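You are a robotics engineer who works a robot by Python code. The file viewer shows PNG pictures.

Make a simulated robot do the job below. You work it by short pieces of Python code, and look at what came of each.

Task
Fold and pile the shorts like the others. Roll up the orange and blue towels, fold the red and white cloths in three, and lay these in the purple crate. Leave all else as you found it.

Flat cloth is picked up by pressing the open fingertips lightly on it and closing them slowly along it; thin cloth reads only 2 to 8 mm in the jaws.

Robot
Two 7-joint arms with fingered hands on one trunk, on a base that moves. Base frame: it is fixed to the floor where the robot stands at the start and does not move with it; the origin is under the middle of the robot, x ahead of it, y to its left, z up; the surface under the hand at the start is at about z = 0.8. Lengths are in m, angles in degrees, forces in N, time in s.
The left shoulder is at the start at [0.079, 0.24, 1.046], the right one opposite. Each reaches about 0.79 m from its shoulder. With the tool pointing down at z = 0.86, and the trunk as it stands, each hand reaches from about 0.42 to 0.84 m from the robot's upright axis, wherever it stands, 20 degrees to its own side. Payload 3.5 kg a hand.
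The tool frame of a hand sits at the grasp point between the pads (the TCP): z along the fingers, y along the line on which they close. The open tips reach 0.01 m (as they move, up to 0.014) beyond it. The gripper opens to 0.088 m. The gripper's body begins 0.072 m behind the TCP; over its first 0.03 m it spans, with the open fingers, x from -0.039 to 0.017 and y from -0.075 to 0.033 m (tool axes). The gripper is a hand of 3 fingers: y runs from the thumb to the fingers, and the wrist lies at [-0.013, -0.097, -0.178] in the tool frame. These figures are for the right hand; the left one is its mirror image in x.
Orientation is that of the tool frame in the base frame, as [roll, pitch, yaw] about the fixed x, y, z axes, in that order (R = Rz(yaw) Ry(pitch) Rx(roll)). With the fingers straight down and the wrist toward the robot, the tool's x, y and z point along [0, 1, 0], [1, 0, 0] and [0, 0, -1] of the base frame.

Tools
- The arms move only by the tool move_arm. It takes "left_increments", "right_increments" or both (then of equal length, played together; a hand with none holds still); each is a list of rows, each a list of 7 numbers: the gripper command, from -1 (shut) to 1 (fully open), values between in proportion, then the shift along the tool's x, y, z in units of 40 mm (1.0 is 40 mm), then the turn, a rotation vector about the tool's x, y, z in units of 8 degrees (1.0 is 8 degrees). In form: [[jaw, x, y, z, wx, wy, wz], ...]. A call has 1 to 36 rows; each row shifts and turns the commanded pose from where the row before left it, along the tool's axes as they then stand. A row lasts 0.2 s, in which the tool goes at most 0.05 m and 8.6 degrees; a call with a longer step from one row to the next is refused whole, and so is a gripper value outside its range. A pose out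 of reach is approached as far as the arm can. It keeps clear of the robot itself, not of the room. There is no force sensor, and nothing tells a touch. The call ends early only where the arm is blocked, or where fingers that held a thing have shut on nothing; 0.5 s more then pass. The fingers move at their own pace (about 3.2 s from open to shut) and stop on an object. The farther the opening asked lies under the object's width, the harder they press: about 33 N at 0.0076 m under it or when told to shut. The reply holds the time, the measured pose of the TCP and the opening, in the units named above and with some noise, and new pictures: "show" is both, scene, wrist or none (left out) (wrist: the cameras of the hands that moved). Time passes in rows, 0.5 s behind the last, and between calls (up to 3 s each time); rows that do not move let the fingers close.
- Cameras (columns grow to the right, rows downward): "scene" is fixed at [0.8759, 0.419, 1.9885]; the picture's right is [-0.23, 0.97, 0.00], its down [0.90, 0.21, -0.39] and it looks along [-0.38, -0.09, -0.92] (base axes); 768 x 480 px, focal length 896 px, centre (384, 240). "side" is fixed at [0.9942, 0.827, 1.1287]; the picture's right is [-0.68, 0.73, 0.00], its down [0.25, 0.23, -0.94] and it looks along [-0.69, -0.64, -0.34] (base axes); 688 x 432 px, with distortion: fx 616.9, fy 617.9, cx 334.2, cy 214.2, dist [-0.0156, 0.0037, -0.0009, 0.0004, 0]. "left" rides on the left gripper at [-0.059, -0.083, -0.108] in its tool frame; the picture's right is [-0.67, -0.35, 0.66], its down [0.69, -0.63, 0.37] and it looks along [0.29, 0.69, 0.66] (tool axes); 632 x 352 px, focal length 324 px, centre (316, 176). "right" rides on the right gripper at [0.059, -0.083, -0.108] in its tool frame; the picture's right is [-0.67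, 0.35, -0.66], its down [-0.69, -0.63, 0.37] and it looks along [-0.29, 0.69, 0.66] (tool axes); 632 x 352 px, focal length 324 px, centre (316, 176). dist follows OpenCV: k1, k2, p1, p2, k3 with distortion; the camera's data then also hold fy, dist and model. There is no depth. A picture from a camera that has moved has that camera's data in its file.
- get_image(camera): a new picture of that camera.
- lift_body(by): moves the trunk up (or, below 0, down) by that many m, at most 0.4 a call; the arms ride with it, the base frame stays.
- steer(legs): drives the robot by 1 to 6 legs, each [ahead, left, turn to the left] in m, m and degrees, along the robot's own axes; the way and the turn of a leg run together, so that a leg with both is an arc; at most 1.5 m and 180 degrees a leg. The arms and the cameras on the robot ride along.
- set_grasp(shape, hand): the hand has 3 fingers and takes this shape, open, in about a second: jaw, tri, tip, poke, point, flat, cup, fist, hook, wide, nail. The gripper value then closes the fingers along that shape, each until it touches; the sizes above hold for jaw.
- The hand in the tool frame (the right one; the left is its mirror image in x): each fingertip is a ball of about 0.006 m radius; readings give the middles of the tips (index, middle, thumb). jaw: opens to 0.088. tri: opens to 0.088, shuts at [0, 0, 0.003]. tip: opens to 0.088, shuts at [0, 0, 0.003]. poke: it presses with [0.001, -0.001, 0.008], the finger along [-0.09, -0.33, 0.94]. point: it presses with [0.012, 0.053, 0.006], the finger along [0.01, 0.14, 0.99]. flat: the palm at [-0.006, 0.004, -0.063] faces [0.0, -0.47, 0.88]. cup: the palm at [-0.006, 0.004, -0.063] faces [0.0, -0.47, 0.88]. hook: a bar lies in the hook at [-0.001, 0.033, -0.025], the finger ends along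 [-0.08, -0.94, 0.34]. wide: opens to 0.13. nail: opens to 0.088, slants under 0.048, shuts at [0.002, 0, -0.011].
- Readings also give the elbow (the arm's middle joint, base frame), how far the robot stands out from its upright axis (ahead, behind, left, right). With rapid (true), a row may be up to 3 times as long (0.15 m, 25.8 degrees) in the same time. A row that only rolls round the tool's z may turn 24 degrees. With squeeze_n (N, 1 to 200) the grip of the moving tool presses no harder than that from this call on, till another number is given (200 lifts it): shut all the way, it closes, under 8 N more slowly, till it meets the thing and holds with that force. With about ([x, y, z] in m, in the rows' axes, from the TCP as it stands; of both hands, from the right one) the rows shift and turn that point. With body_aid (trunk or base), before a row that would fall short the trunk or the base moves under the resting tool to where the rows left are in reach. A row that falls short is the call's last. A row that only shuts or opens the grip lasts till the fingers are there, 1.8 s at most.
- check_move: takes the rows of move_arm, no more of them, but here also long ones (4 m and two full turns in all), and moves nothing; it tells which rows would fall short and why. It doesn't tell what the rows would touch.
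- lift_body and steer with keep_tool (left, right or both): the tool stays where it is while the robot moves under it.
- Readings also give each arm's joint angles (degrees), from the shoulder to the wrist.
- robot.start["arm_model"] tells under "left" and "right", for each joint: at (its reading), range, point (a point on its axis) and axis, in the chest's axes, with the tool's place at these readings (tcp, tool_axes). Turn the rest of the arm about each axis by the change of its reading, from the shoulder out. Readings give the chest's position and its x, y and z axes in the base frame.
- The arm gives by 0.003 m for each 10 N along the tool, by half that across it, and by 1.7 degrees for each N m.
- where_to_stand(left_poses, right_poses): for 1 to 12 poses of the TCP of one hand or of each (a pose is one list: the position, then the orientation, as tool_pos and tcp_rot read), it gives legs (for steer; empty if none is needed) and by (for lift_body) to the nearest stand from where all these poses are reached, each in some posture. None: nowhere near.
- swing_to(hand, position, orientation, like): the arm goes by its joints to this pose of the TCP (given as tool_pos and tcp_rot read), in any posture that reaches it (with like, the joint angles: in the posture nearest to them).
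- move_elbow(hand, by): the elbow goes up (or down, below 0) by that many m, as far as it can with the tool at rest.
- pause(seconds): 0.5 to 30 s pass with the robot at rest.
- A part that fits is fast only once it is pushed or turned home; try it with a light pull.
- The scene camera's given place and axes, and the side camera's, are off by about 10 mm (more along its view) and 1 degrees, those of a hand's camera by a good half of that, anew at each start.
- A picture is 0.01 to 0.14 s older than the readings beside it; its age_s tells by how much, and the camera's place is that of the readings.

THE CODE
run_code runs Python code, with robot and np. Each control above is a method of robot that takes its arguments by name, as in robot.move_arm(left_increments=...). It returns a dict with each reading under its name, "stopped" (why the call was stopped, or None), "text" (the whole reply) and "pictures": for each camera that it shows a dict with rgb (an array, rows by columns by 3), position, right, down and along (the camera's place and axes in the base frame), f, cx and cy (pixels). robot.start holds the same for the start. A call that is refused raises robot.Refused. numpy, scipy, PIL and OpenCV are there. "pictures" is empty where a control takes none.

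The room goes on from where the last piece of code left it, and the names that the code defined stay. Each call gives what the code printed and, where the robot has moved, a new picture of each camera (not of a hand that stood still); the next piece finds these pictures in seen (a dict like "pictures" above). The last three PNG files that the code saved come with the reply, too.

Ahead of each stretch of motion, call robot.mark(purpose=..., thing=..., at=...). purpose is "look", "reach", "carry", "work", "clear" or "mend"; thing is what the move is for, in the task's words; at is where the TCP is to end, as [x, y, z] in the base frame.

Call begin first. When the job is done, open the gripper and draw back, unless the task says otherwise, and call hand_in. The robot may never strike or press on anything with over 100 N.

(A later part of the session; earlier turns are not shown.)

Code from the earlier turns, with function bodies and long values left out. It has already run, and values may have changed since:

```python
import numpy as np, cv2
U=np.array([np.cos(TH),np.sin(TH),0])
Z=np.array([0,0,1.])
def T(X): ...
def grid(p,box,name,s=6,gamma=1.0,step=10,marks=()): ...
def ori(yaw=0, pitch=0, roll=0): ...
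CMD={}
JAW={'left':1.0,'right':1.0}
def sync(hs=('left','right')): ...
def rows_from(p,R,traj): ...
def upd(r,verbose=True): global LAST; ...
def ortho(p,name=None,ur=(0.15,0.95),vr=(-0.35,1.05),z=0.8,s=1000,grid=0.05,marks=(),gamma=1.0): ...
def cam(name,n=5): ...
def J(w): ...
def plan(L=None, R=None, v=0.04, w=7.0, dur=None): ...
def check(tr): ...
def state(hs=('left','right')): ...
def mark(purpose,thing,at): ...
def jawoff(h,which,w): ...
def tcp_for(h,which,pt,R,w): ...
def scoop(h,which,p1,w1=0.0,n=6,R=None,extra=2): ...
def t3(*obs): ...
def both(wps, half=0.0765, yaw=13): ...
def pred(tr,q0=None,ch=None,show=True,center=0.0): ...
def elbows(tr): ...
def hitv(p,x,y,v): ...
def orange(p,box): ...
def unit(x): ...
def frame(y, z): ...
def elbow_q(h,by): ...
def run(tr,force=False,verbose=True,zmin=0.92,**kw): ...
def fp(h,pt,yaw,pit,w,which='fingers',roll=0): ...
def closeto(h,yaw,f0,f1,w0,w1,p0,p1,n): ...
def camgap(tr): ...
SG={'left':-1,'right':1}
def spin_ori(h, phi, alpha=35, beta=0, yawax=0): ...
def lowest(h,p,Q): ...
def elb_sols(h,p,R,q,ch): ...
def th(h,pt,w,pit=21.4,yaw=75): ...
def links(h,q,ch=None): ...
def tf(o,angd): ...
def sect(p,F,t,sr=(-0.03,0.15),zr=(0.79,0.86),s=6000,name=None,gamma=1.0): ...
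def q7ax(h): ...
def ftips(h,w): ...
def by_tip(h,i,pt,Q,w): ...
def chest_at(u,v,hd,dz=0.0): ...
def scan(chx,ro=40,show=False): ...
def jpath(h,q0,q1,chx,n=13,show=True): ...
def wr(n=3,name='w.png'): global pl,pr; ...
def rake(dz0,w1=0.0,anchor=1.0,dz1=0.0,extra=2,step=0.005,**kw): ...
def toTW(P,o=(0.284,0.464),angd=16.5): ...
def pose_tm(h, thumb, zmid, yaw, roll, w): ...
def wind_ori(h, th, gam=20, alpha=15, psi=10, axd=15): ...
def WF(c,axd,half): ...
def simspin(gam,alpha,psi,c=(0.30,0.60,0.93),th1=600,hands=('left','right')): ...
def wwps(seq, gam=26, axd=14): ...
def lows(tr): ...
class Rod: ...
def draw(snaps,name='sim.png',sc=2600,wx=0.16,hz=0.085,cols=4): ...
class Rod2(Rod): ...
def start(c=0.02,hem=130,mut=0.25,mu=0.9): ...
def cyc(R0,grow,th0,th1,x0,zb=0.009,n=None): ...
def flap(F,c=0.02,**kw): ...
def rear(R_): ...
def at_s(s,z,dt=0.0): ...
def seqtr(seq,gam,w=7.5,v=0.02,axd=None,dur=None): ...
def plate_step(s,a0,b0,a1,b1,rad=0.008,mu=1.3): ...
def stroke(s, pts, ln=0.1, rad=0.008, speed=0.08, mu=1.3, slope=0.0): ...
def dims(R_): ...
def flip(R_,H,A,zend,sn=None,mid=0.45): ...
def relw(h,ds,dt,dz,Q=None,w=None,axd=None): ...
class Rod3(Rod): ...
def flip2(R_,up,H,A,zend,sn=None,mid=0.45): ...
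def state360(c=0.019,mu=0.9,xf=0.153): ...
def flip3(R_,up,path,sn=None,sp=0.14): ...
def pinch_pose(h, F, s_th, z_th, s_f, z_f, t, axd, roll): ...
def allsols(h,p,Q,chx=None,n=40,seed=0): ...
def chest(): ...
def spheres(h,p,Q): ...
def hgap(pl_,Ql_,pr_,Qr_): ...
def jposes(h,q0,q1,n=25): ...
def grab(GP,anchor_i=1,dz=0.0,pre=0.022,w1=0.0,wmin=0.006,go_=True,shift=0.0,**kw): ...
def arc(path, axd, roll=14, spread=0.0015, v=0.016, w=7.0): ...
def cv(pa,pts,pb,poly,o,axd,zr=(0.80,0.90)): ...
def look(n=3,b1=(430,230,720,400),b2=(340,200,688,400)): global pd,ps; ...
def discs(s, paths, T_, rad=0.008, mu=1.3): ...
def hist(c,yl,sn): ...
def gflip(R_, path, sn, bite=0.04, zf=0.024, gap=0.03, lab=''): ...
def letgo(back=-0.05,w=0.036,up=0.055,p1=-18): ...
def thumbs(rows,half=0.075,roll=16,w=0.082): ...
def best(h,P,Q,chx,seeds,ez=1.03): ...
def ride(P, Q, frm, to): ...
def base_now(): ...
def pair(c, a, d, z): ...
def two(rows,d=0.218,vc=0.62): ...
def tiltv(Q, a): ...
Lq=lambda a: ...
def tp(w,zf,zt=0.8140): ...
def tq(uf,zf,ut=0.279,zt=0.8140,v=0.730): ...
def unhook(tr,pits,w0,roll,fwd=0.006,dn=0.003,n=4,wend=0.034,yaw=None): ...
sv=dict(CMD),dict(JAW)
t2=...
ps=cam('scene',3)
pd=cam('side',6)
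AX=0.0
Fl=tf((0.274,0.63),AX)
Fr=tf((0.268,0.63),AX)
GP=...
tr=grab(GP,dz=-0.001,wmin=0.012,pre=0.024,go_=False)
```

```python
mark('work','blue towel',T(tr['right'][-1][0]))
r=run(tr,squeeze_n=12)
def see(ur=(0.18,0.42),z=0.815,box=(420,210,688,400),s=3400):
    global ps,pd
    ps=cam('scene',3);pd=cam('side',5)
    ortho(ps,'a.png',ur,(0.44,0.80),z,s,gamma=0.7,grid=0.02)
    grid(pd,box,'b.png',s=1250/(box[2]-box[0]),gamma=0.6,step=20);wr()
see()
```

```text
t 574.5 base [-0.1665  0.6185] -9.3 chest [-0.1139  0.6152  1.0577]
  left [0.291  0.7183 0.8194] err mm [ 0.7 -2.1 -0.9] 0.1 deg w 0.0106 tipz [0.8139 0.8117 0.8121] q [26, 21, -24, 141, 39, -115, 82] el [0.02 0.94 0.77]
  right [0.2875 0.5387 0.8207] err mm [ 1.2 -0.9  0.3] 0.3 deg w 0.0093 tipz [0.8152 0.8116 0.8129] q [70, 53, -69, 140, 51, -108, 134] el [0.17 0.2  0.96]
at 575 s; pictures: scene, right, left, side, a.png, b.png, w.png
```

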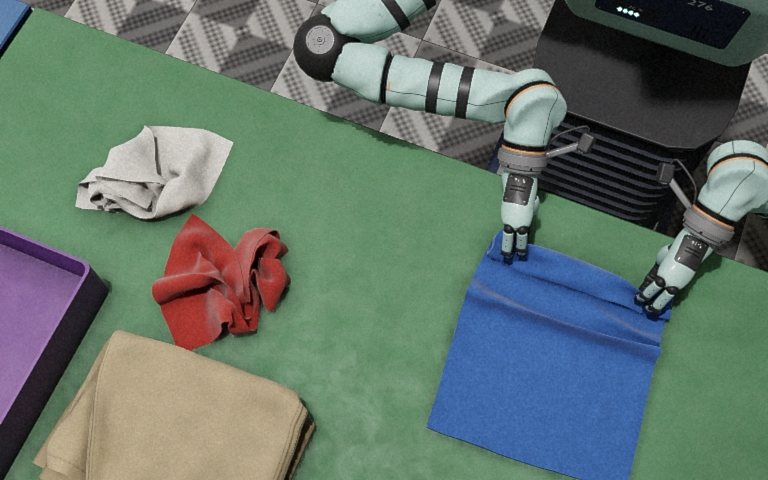

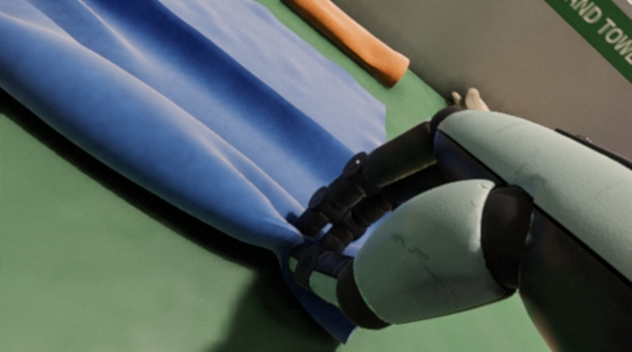

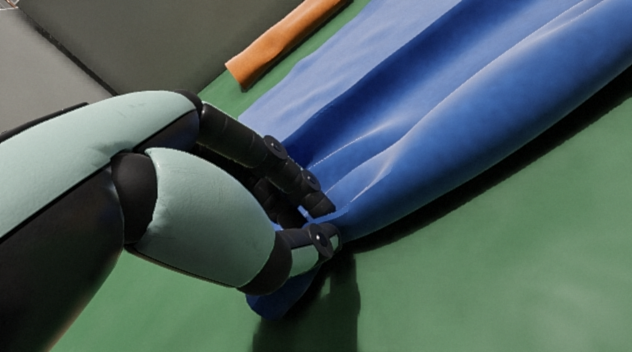

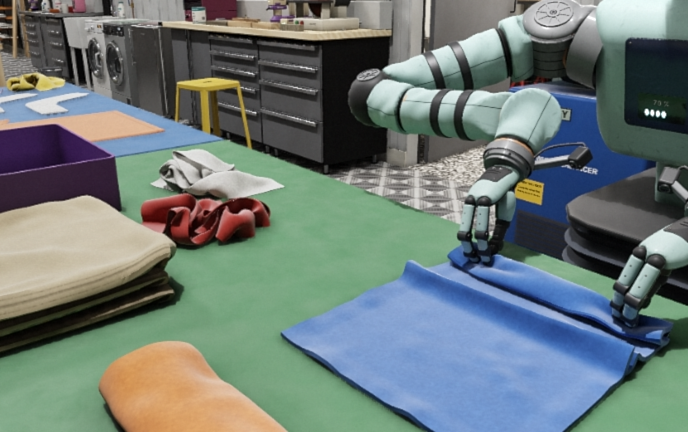

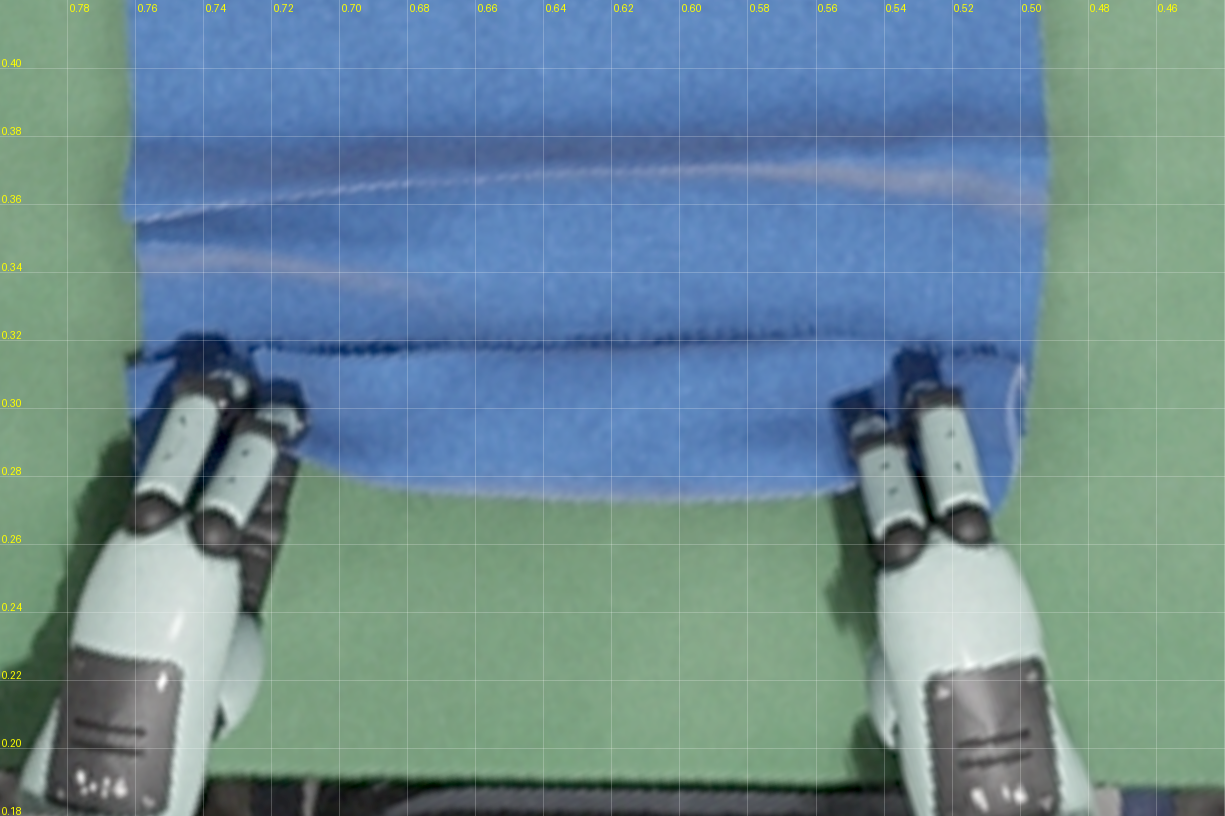

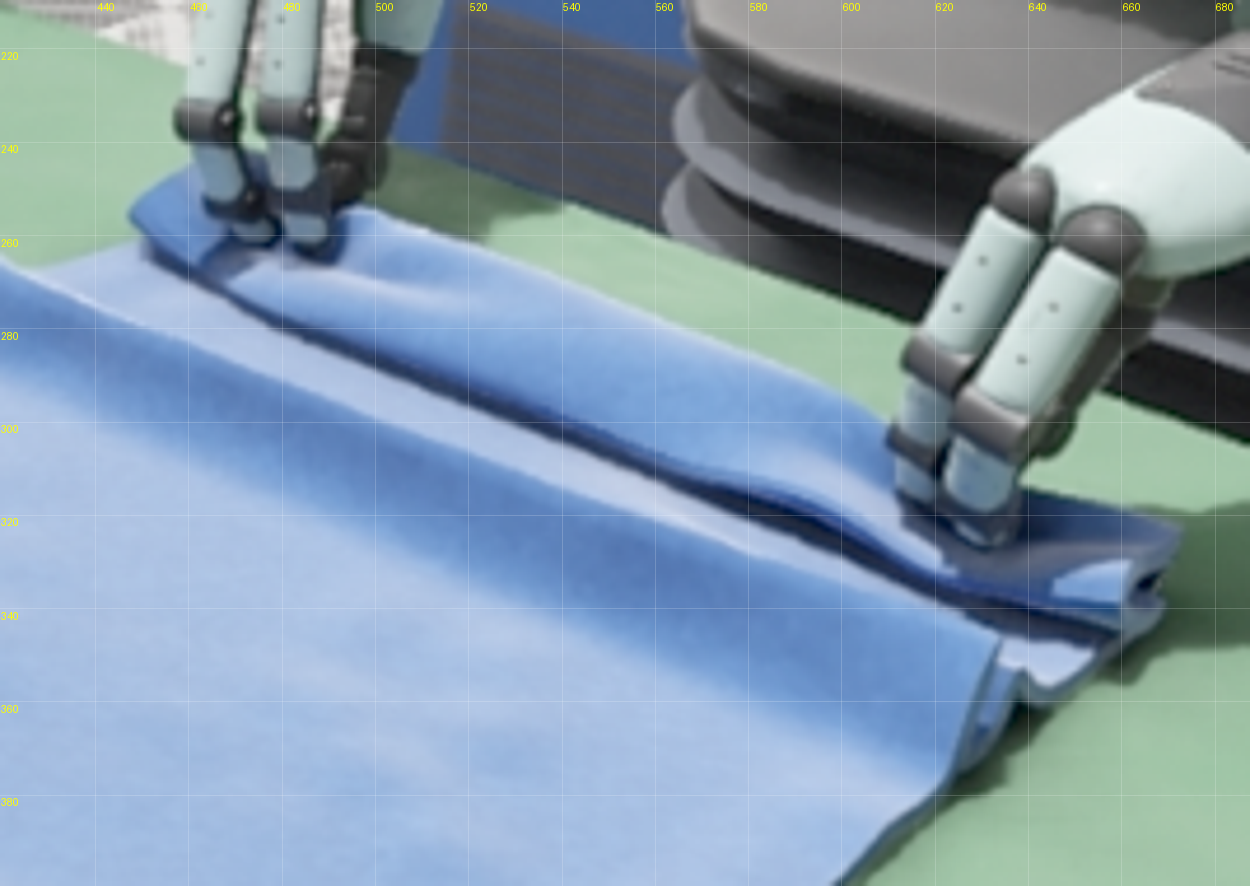

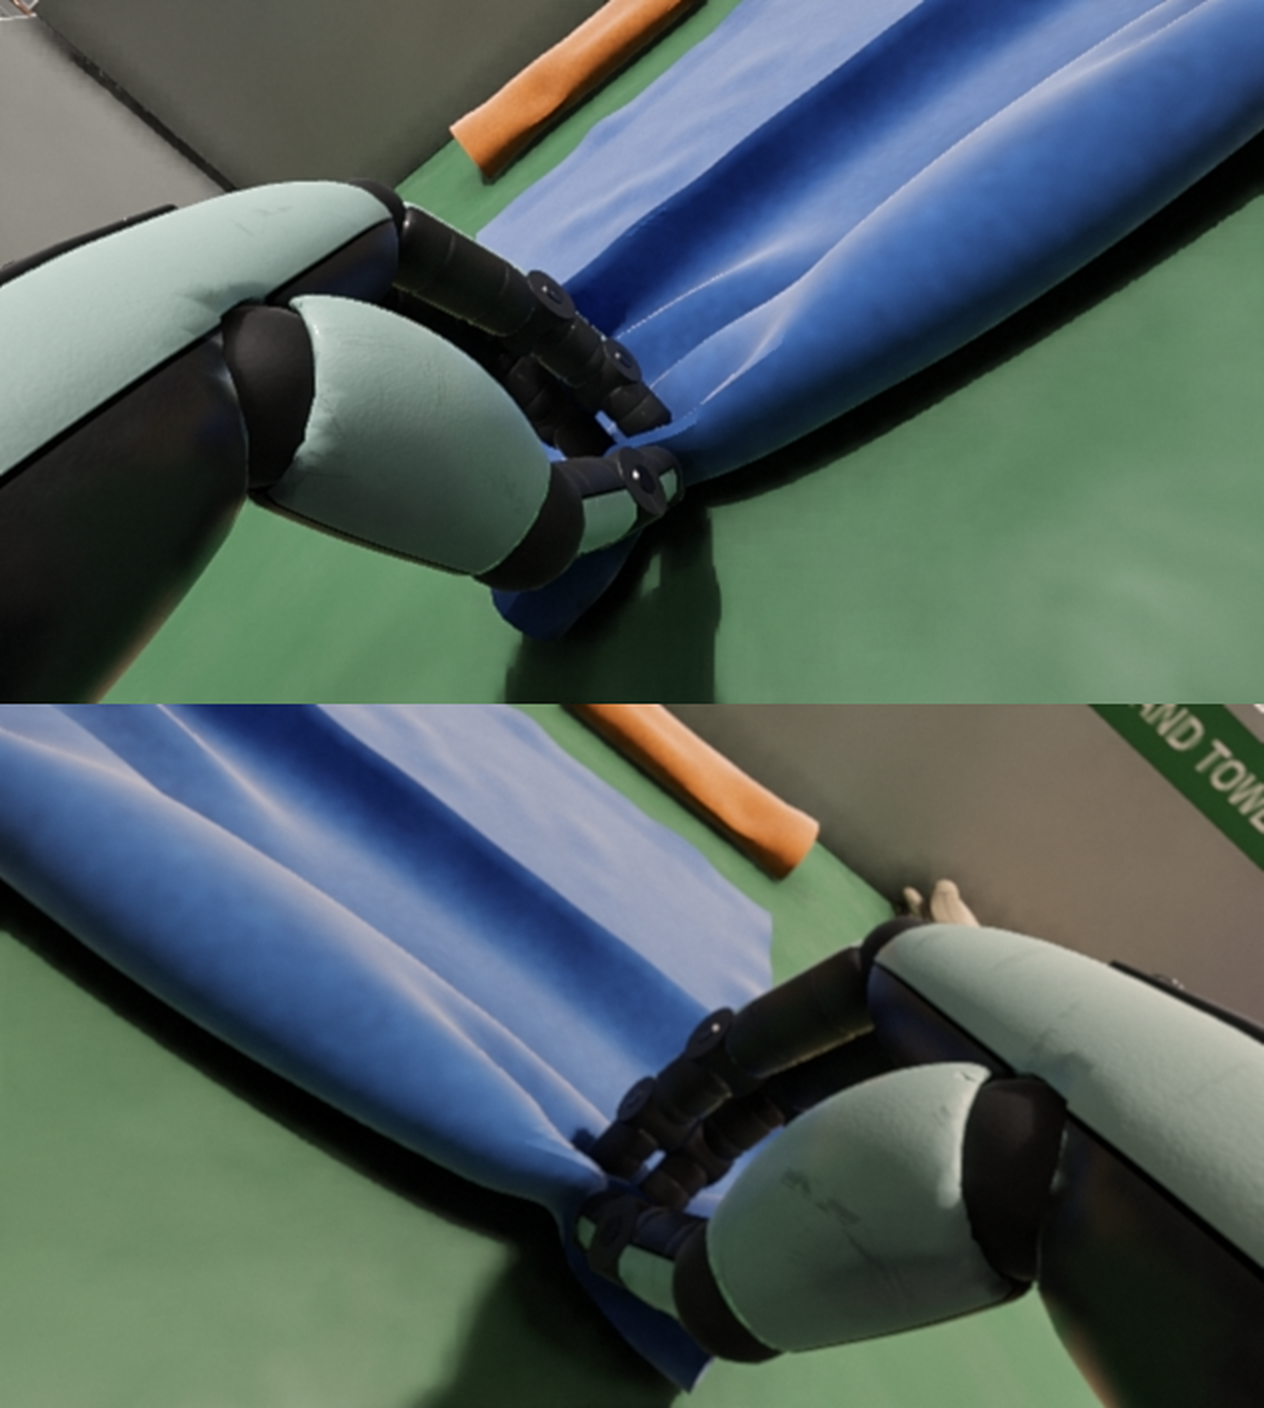

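```python
mark('work','blue towel',(0.232,0.539,0.821))
r=robot.steer(legs=[[-0.056,0,0]]);upd(r,False);print(r['stopped']);sync();state()
see(ur=(0.18,0.60),s=2400)
```

```text
None
t 576.0 base [-0.2231  0.6151] -9.3 chest [-0.1685  0.6162  1.0577]
  left [0.2367 0.7195 0.819 ] err mm [0. 0. 0.] 0.0 deg w 0.0058 tipz [0.8134 0.8105 0.8108] q [26, 21, -24, 141, 39, -115, 82] el [-0.03  0.94  0.77]
  right [0.2334 0.5399 0.8202] err mm [0. 0. 0.] 0.0 deg w 0.0077 tipz [0.8147 0.8126 0.8122] q [70, 53, -70, 140, 51, -108, 134] el [0.11 0.2  0.96]
at 576 s; pictures: scene, right, left, side, a.png, b.png, w.png
```

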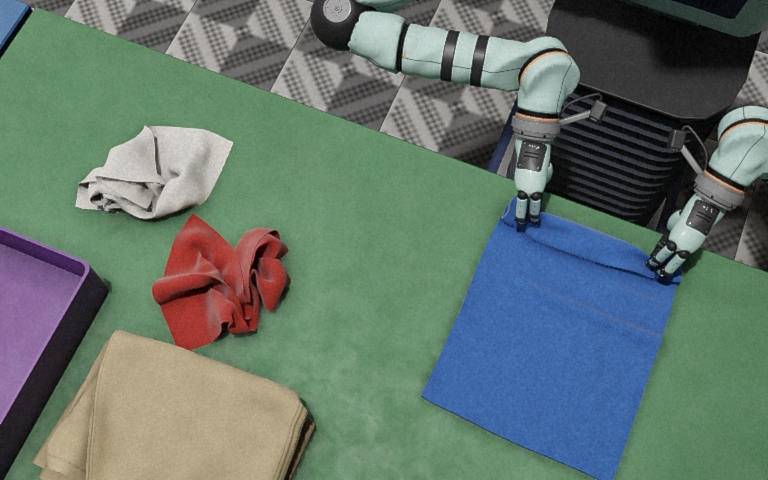

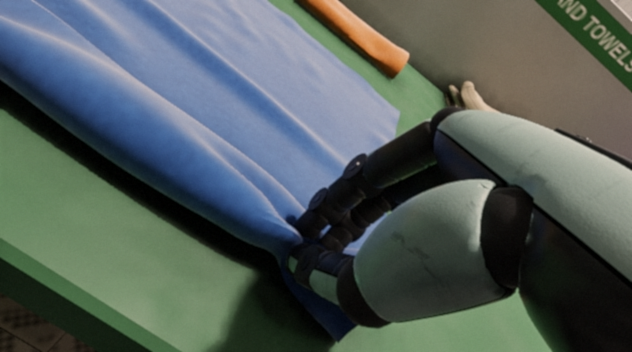

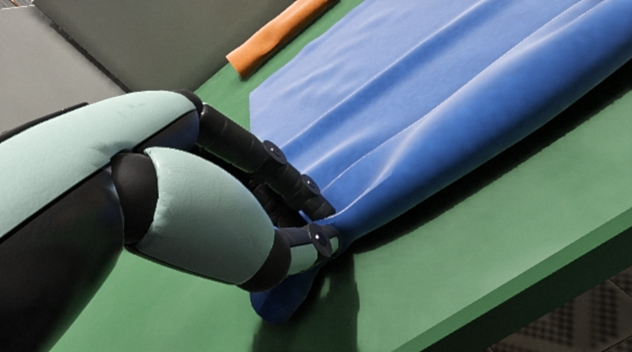

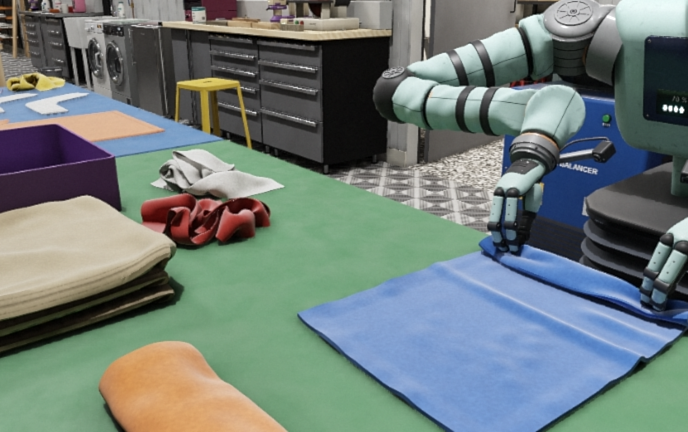

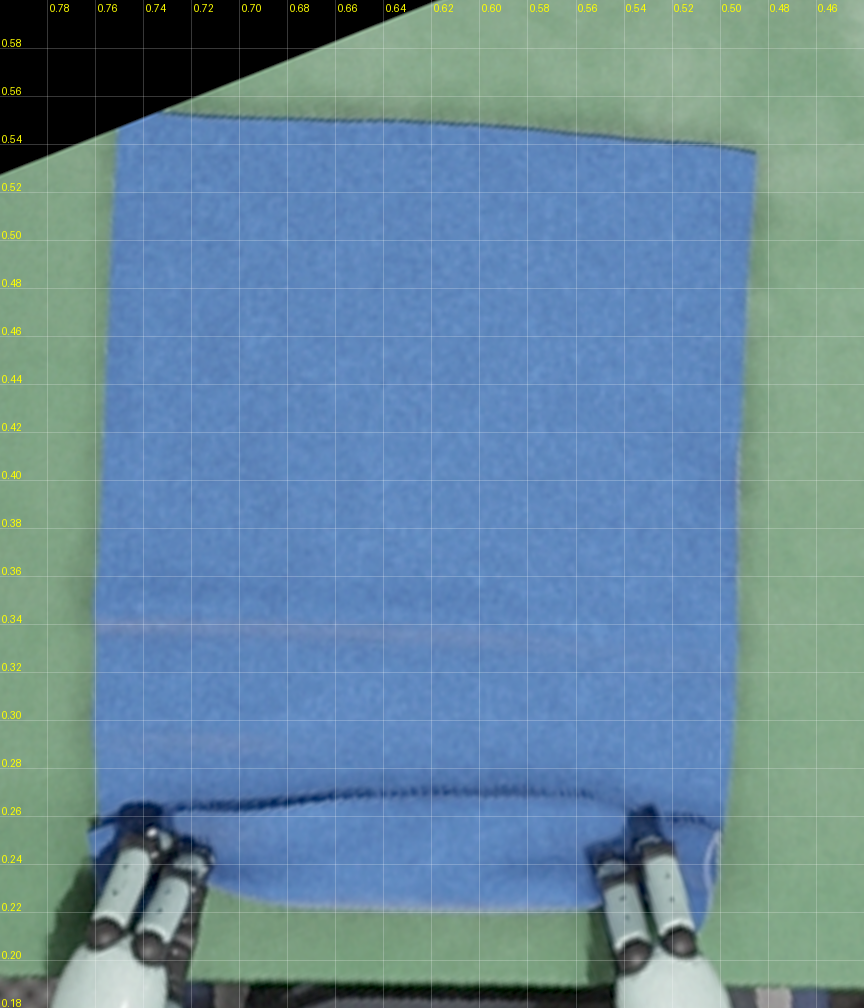

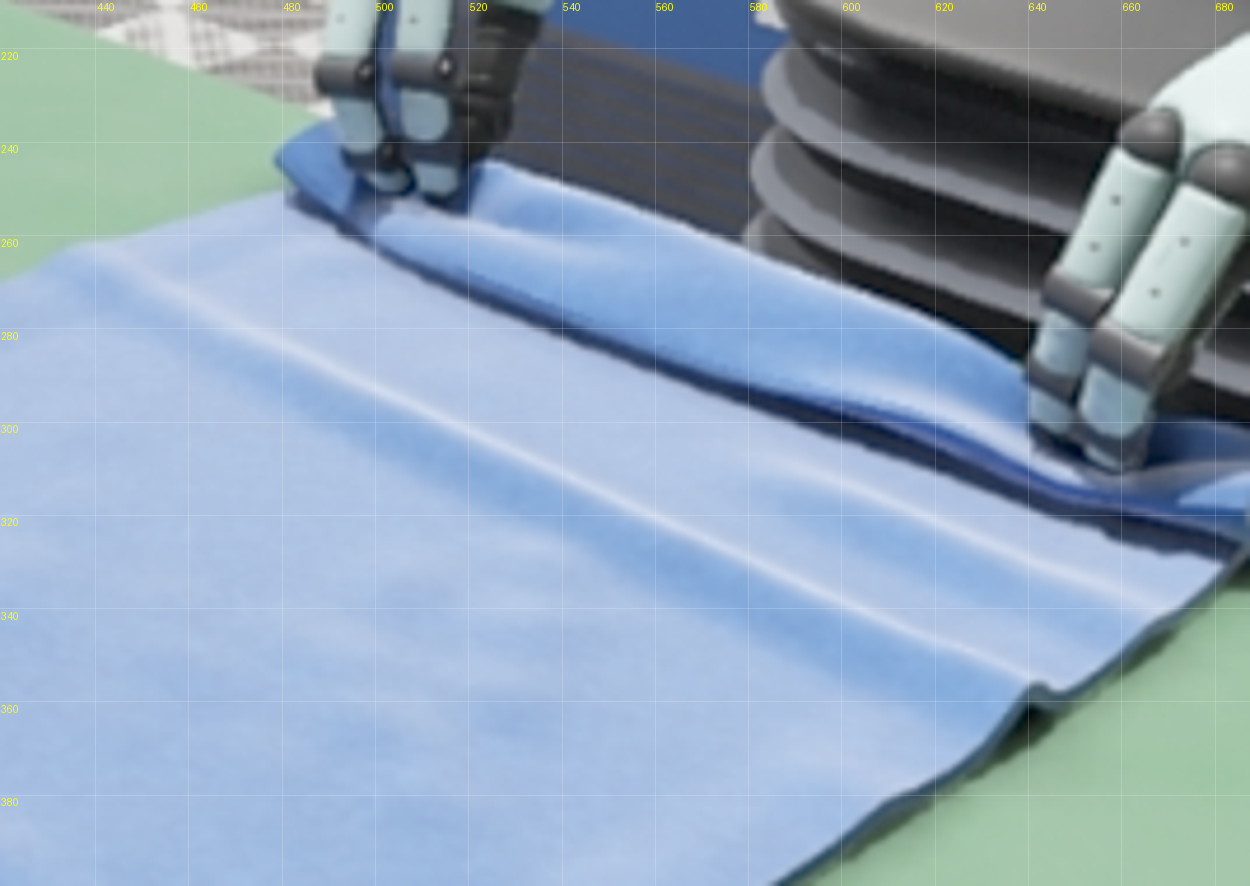

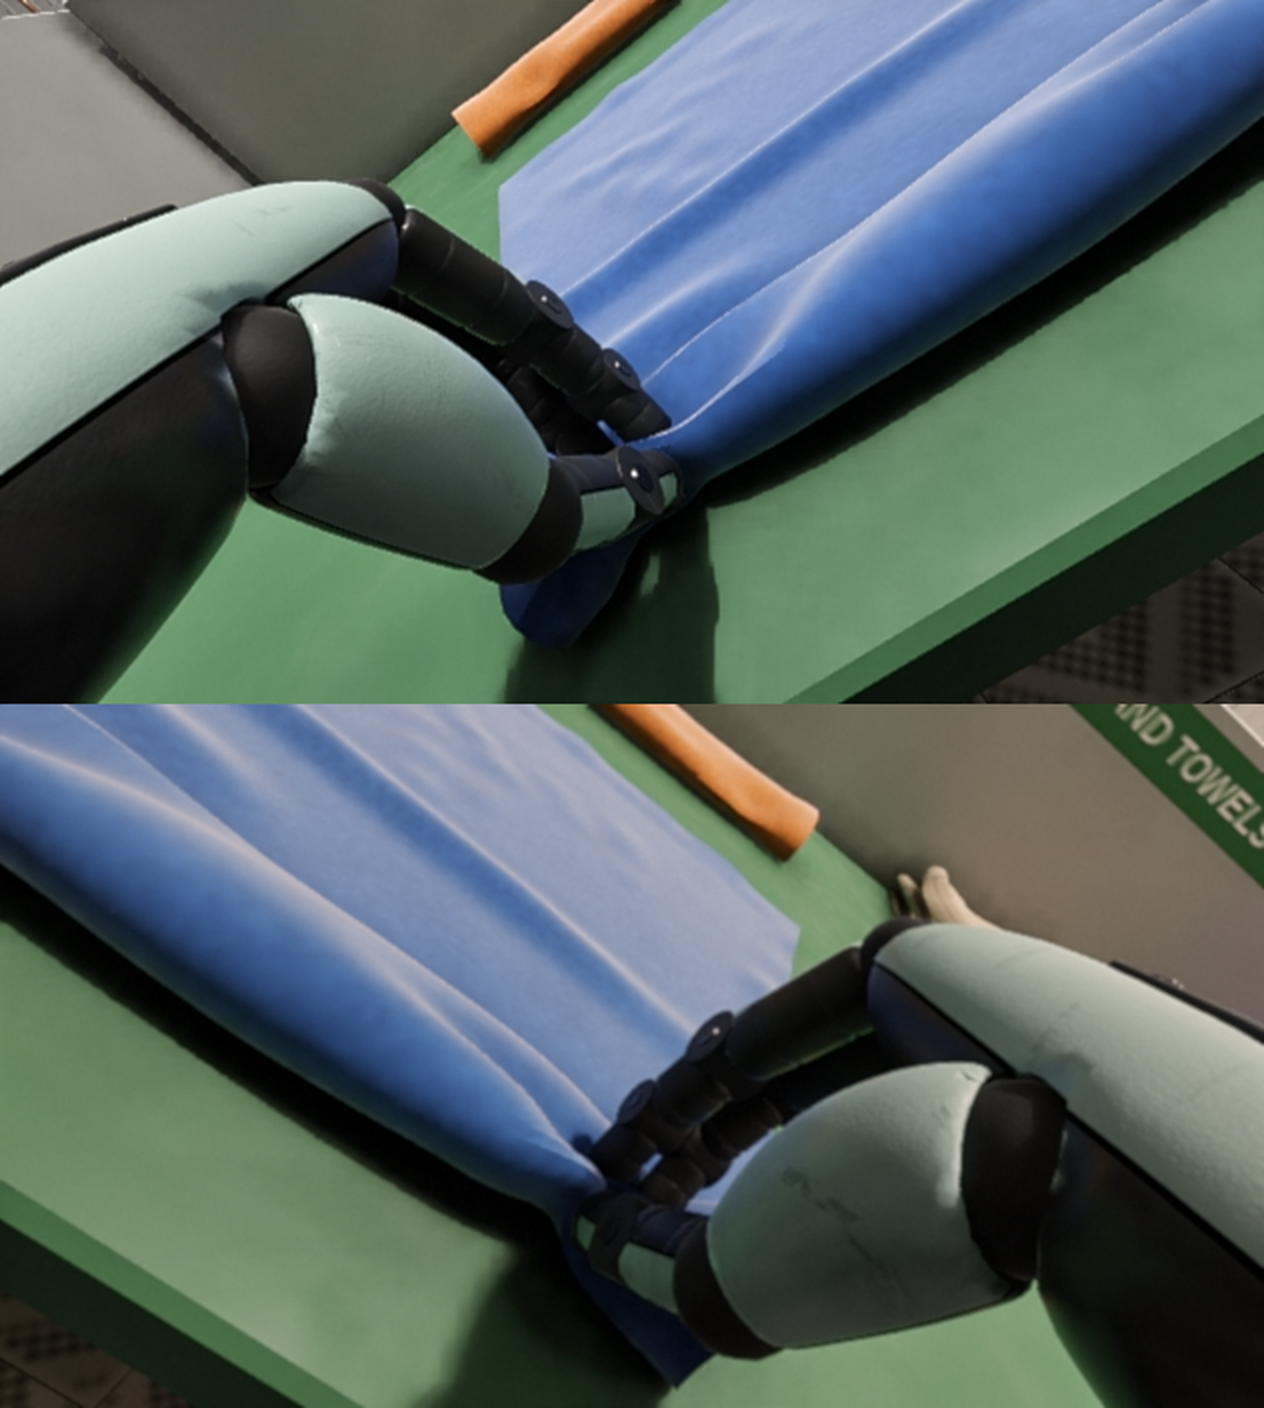

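```python
mark('work','blue towel',(0.321,0.539,0.826))
r=robot.move_elbow(hand='left',by=0.2);upd(r,False);print(r['stopped']);state()
def arc2(path,axd,roll=14,spread=0.001,v=0.014,w=7.0,dl=0.0):
    pl_,pr_=T(CMD['left'][0]),T(CMD['right'][0]);F=tf((pl_+pr_)/2,axd);o=(pl_+pr_)[:2]/2;W={}
    for h,k,p0 in (('left','L',pl_),('right','R',pr_)):
        s0,t0,_=toTW(p0,o,axd);W[k]=[]
        for i,a in enumerate(path):
            f=(i+1)/len(path);W[k].append((F(s0*(1-f)+a[0]-SG[h]*dl*f/2,t0-SG[h]*spread,a[1]),ori(axd,a[2],SG[h]*roll),None))
    return plan(**W,v=v,w=w)
AX=-2.5
tr=arc2([(0.002,0.832,6),(0.016,0.842,-8),(0.038,0.845,-24),(0.060,0.840,-36),(0.077,0.831,-42),(0.085,0.827,-42)],AX,roll=12)
pred(tr);print(len(tr['left']),lows(tr),camgap(tr).min(),check(tr)[:300],T(tr['left'][-1][0]),T(tr['right'][-1][0]))
```

```text
None
t 577.6 base [-0.223   0.6151] -9.2 chest [-0.1683  0.6164  1.058 ]
  left [0.2366 0.7195 0.8196] err mm [-0.1 -0.   0.6] 0.1 deg w 0.0058 tipz [0.814  0.8111 0.8104] q [66, 62, -69, 143, 47, -103, 133] el [0.1  1.06 0.98]
  right [0.2334 0.5401 0.8204] err mm [-0.   0.2  0.2] 0.0 deg w 0.0077 tipz [0.8149 0.8128 0.8122] q [70, 53, -70, 140, 51, -108, 134] el [0.11 0.2  0.96]
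 pred left q [89, 49, -69, 82, 126, -99, 87] el end [0.17 0.97 1.04] min z 1.00 v 0.97..1.06 err 0.0000
 pred right q [85, 42, -62, 81, 122, -106, 97] el end [0.16 0.27 1.01] min z 0.97 v 0.21..0.27 err 0.0000
10 {'left': np.float64(0.8098), 'right': np.float64(0.8098)} 0.10761237145909584 every row is in reach [0.3239 0.7167 0.827 ] [0.316  0.5353 0.827 ]
at 578 s; pictures: scene, side
```

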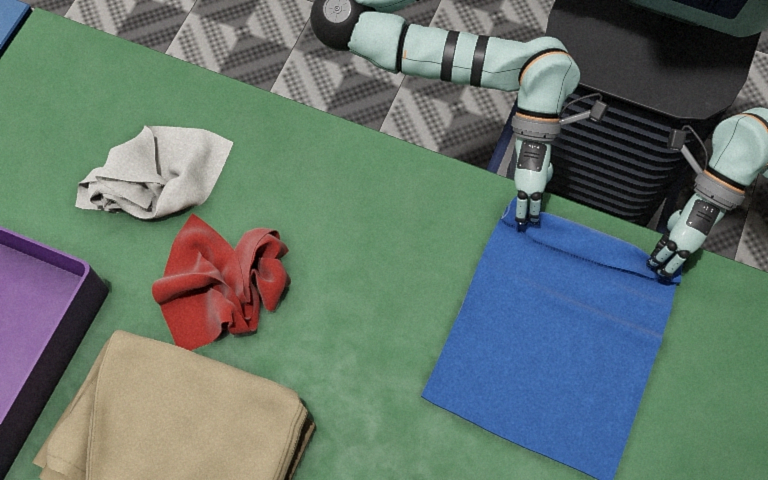

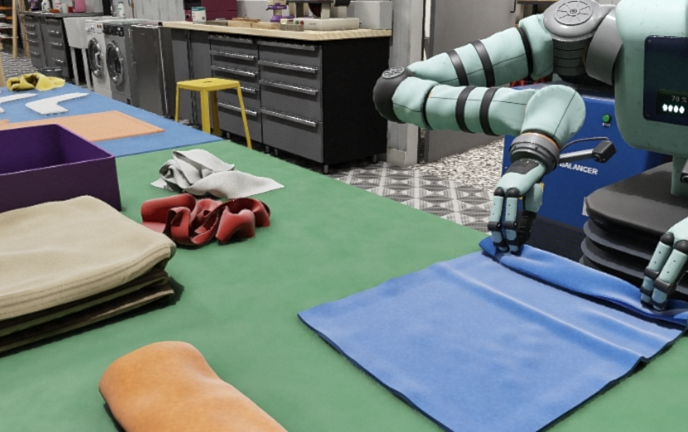

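```python
tr=arc2([(0.002,0.832,6),(0.016,0.842,-8),(0.038,0.845,-24),(0.060,0.840,-36),(0.077,0.831,-42),(0.085,0.827,-42)],AX,roll=12,v=0.009,w=5.5)
n=len(tr['left']);k=int(np.argmin([abs(T(a[0])[0]-0.277) for a in tr['left']]))+1;print(n,k)
r=run({h:x[:k] for h,x in tr.items()});rest={h:x[k:] for h,x in tr.items()}
see()
```

```text
14 8
t 579.8 base [-0.223   0.6151] -9.3 chest [-0.1676  0.6165  1.058 ]
  left [0.2779 0.7192 0.8454] err mm [-0.3  0.5  0.5] 0.2 deg w 0.0048 tipz [0.8347 0.8339 0.8404] q [84, 61, -64, 112, 106, -92, 102] el [0.14 1.03 1.04]
  right [0.2722 0.5379 0.8452] err mm [-0.3  0.8  0.3] 0.2 deg w 0.0058 tipz [0.835  0.8328 0.8416] q [82, 52, -60, 110, 105, -101, 113] el [0.14 0.23 1.02]
at 580 s; pictures: scene, right, left, side, a.png, b.png, w.png
```

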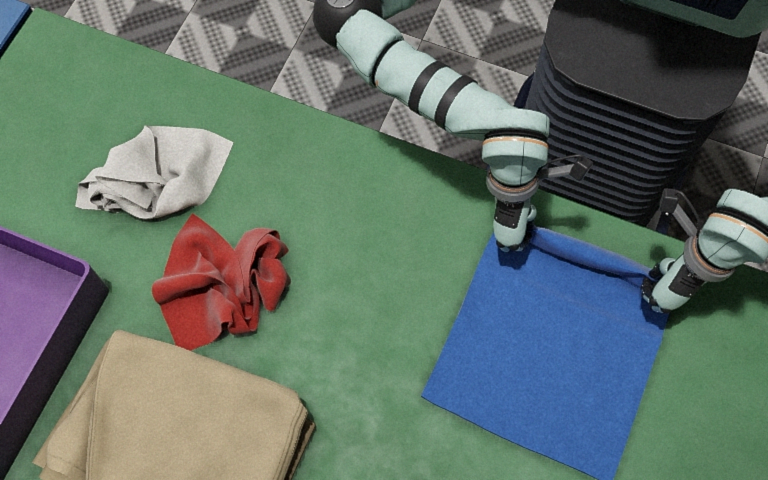

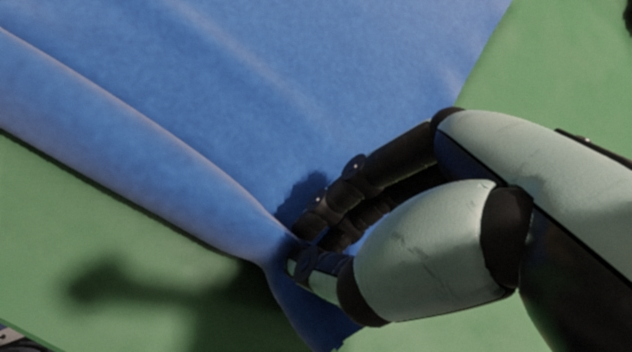

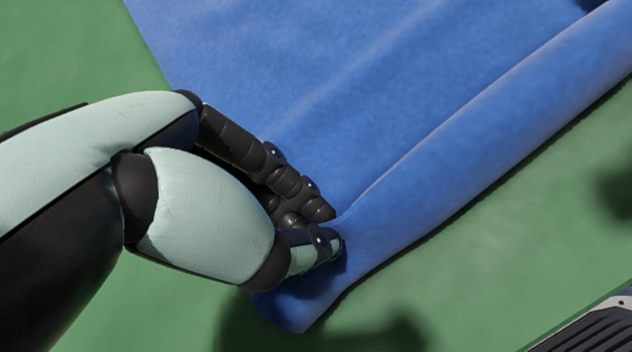

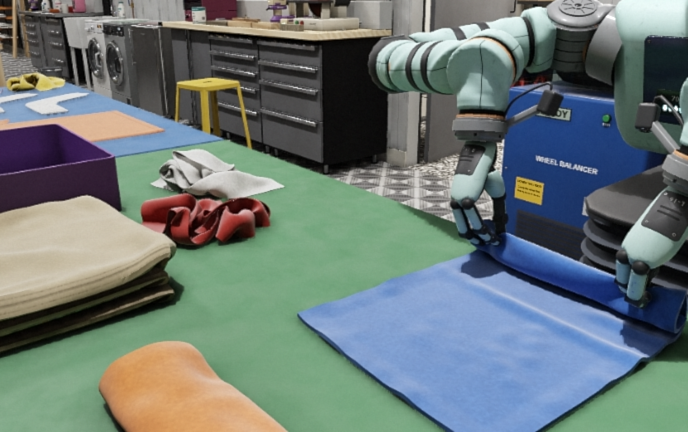

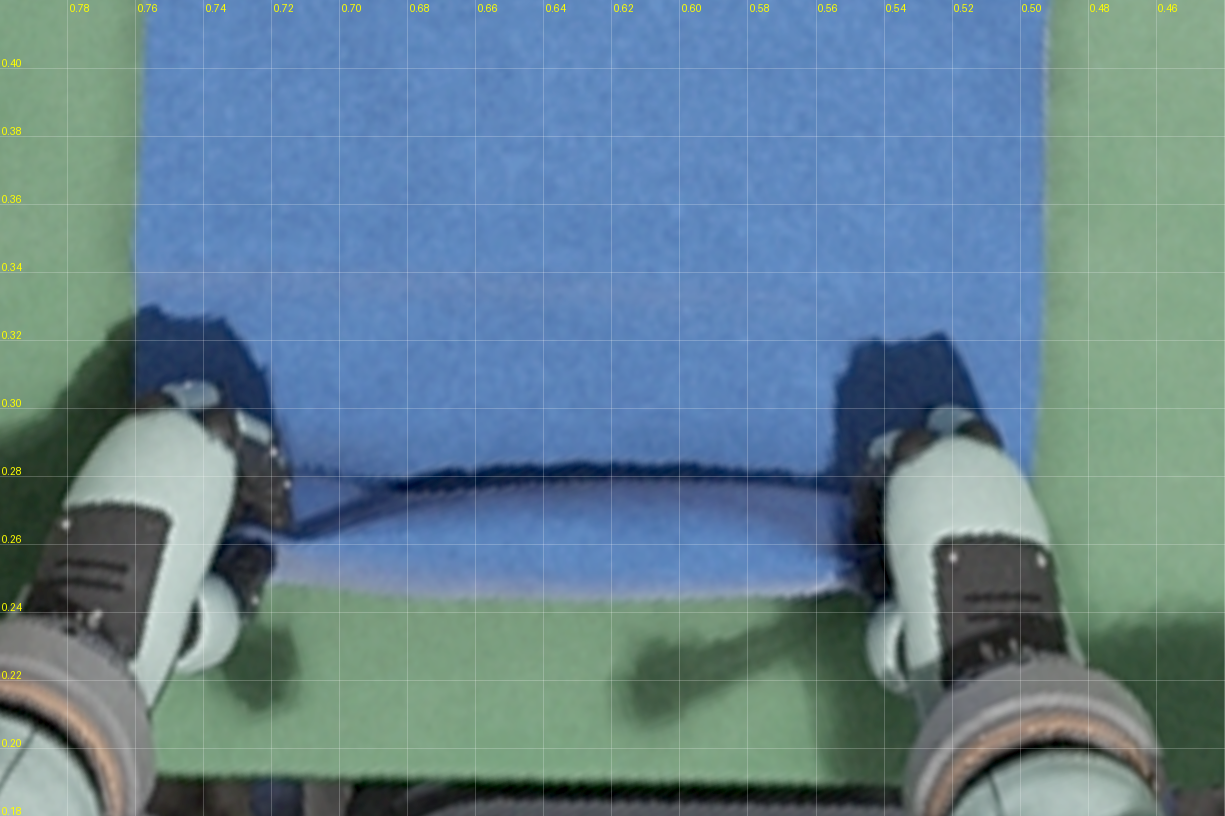

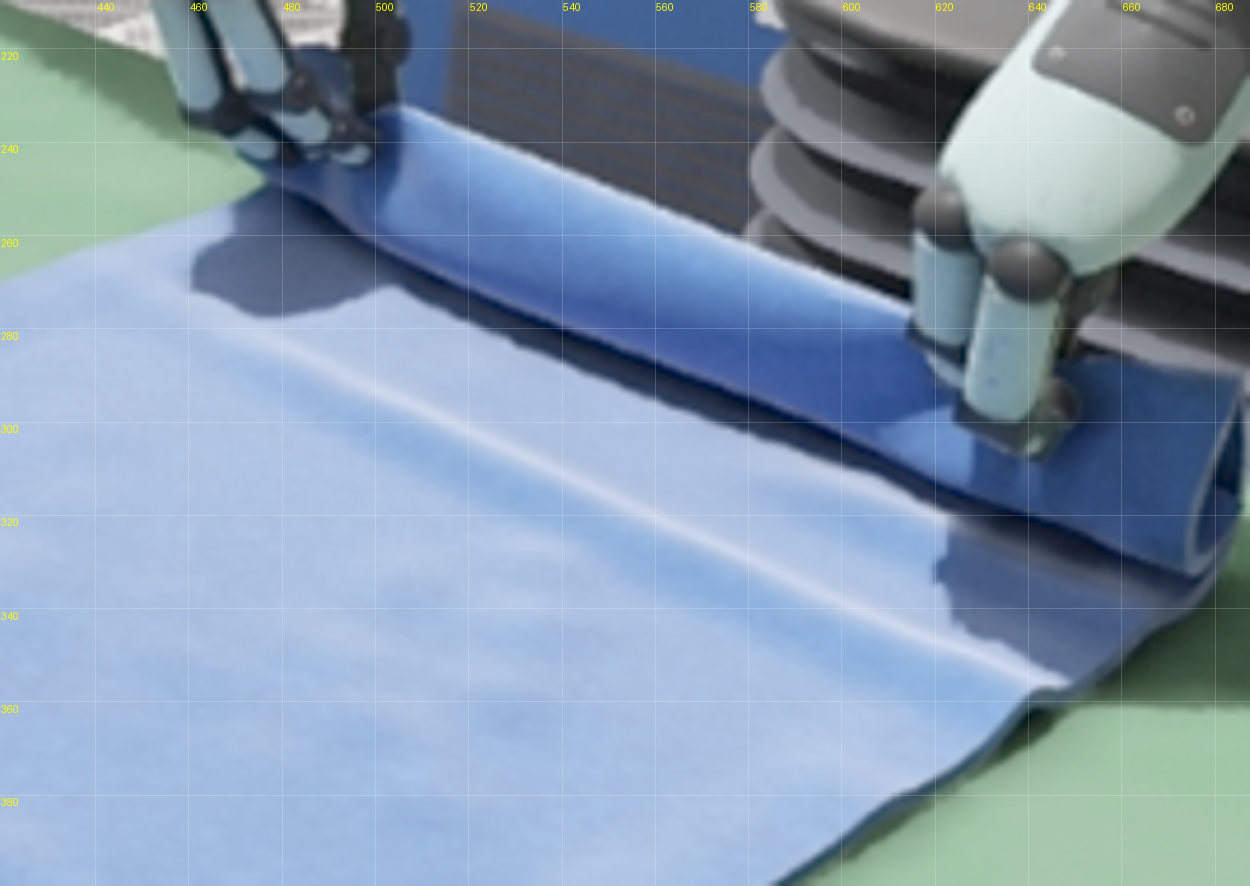

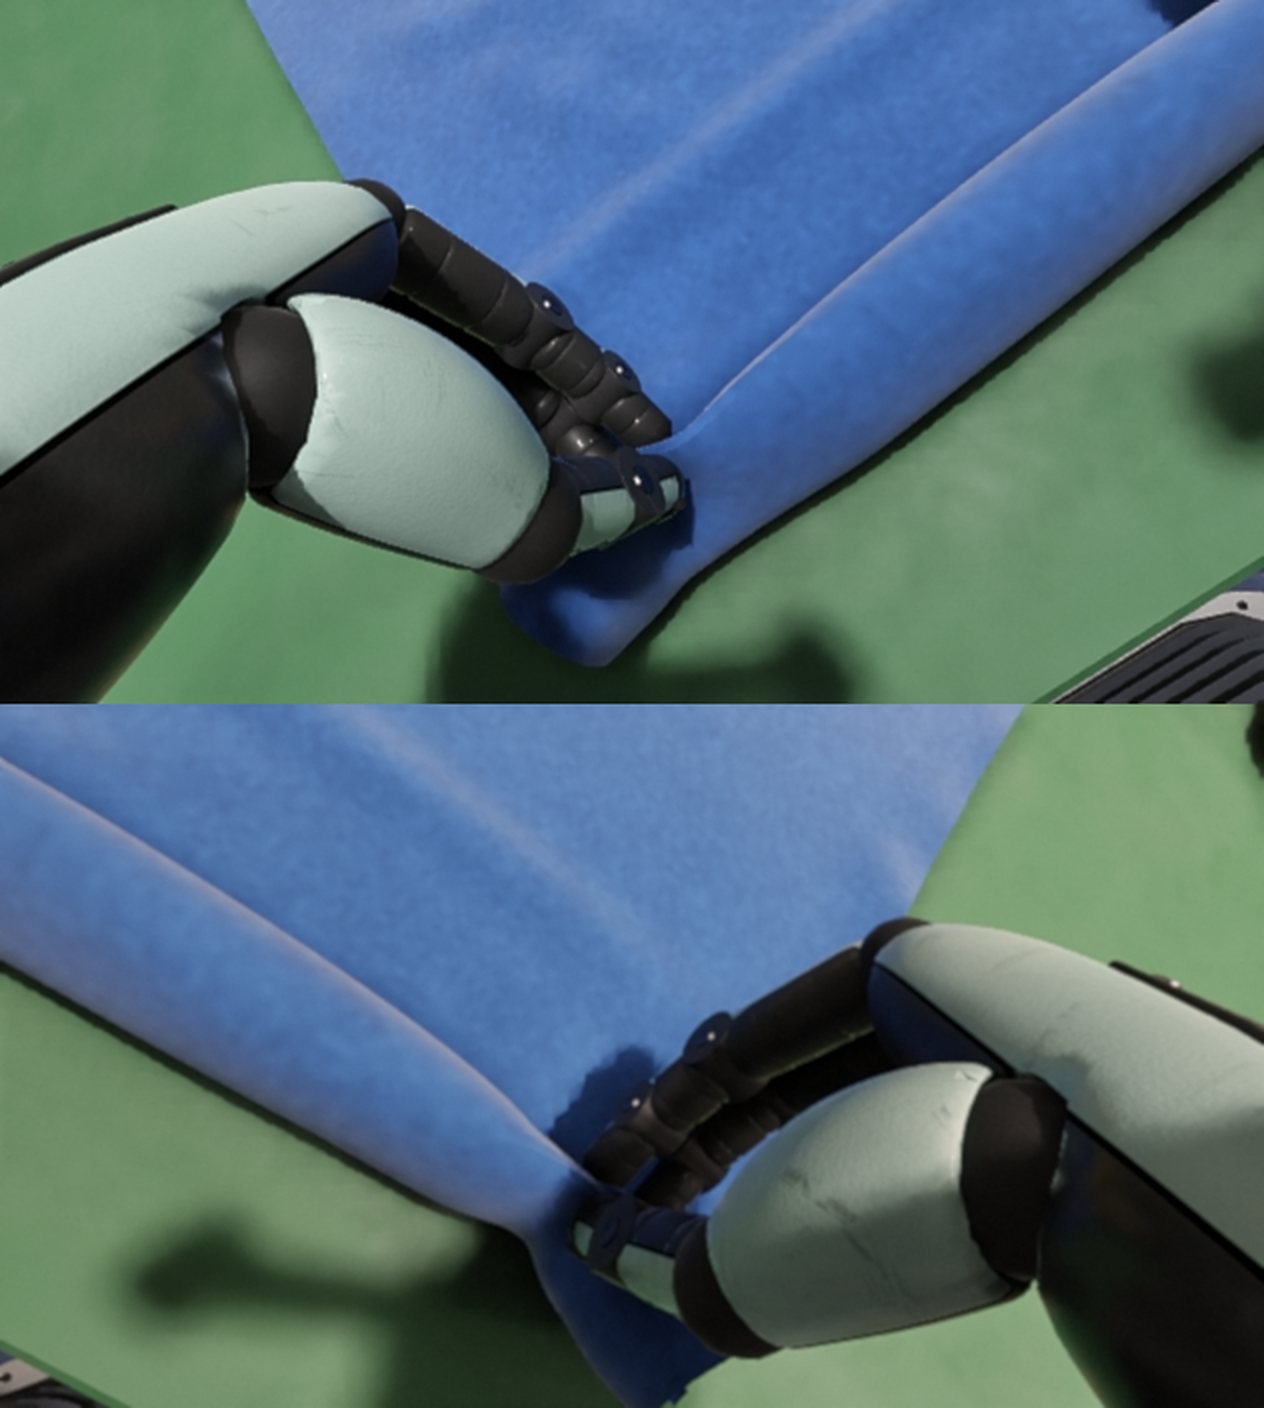

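```python
r=run(rest)
see()
```

```text
t 581.3 base [-0.223   0.6151] -9.3 chest [-0.1667  0.6165  1.0579]
  left [0.324  0.717  0.8273] err mm [0.1 0.3 0.3] 0.1 deg w 0.0048 tipz [0.8153 0.8155 0.8243] q [88, 49, -68, 83, 125, -101, 88] el [0.17 0.98 1.03]
  right [0.3161 0.5354 0.8273] err mm [0.1 0.1 0.3] 0.2 deg w 0.0042 tipz [0.8158 0.8141 0.8252] q [85, 43, -61, 83, 122, -106, 98] el [0.16 0.27 1.01]
at 581 s; pictures: scene, right, left, side, a.png, b.png, w.png
```

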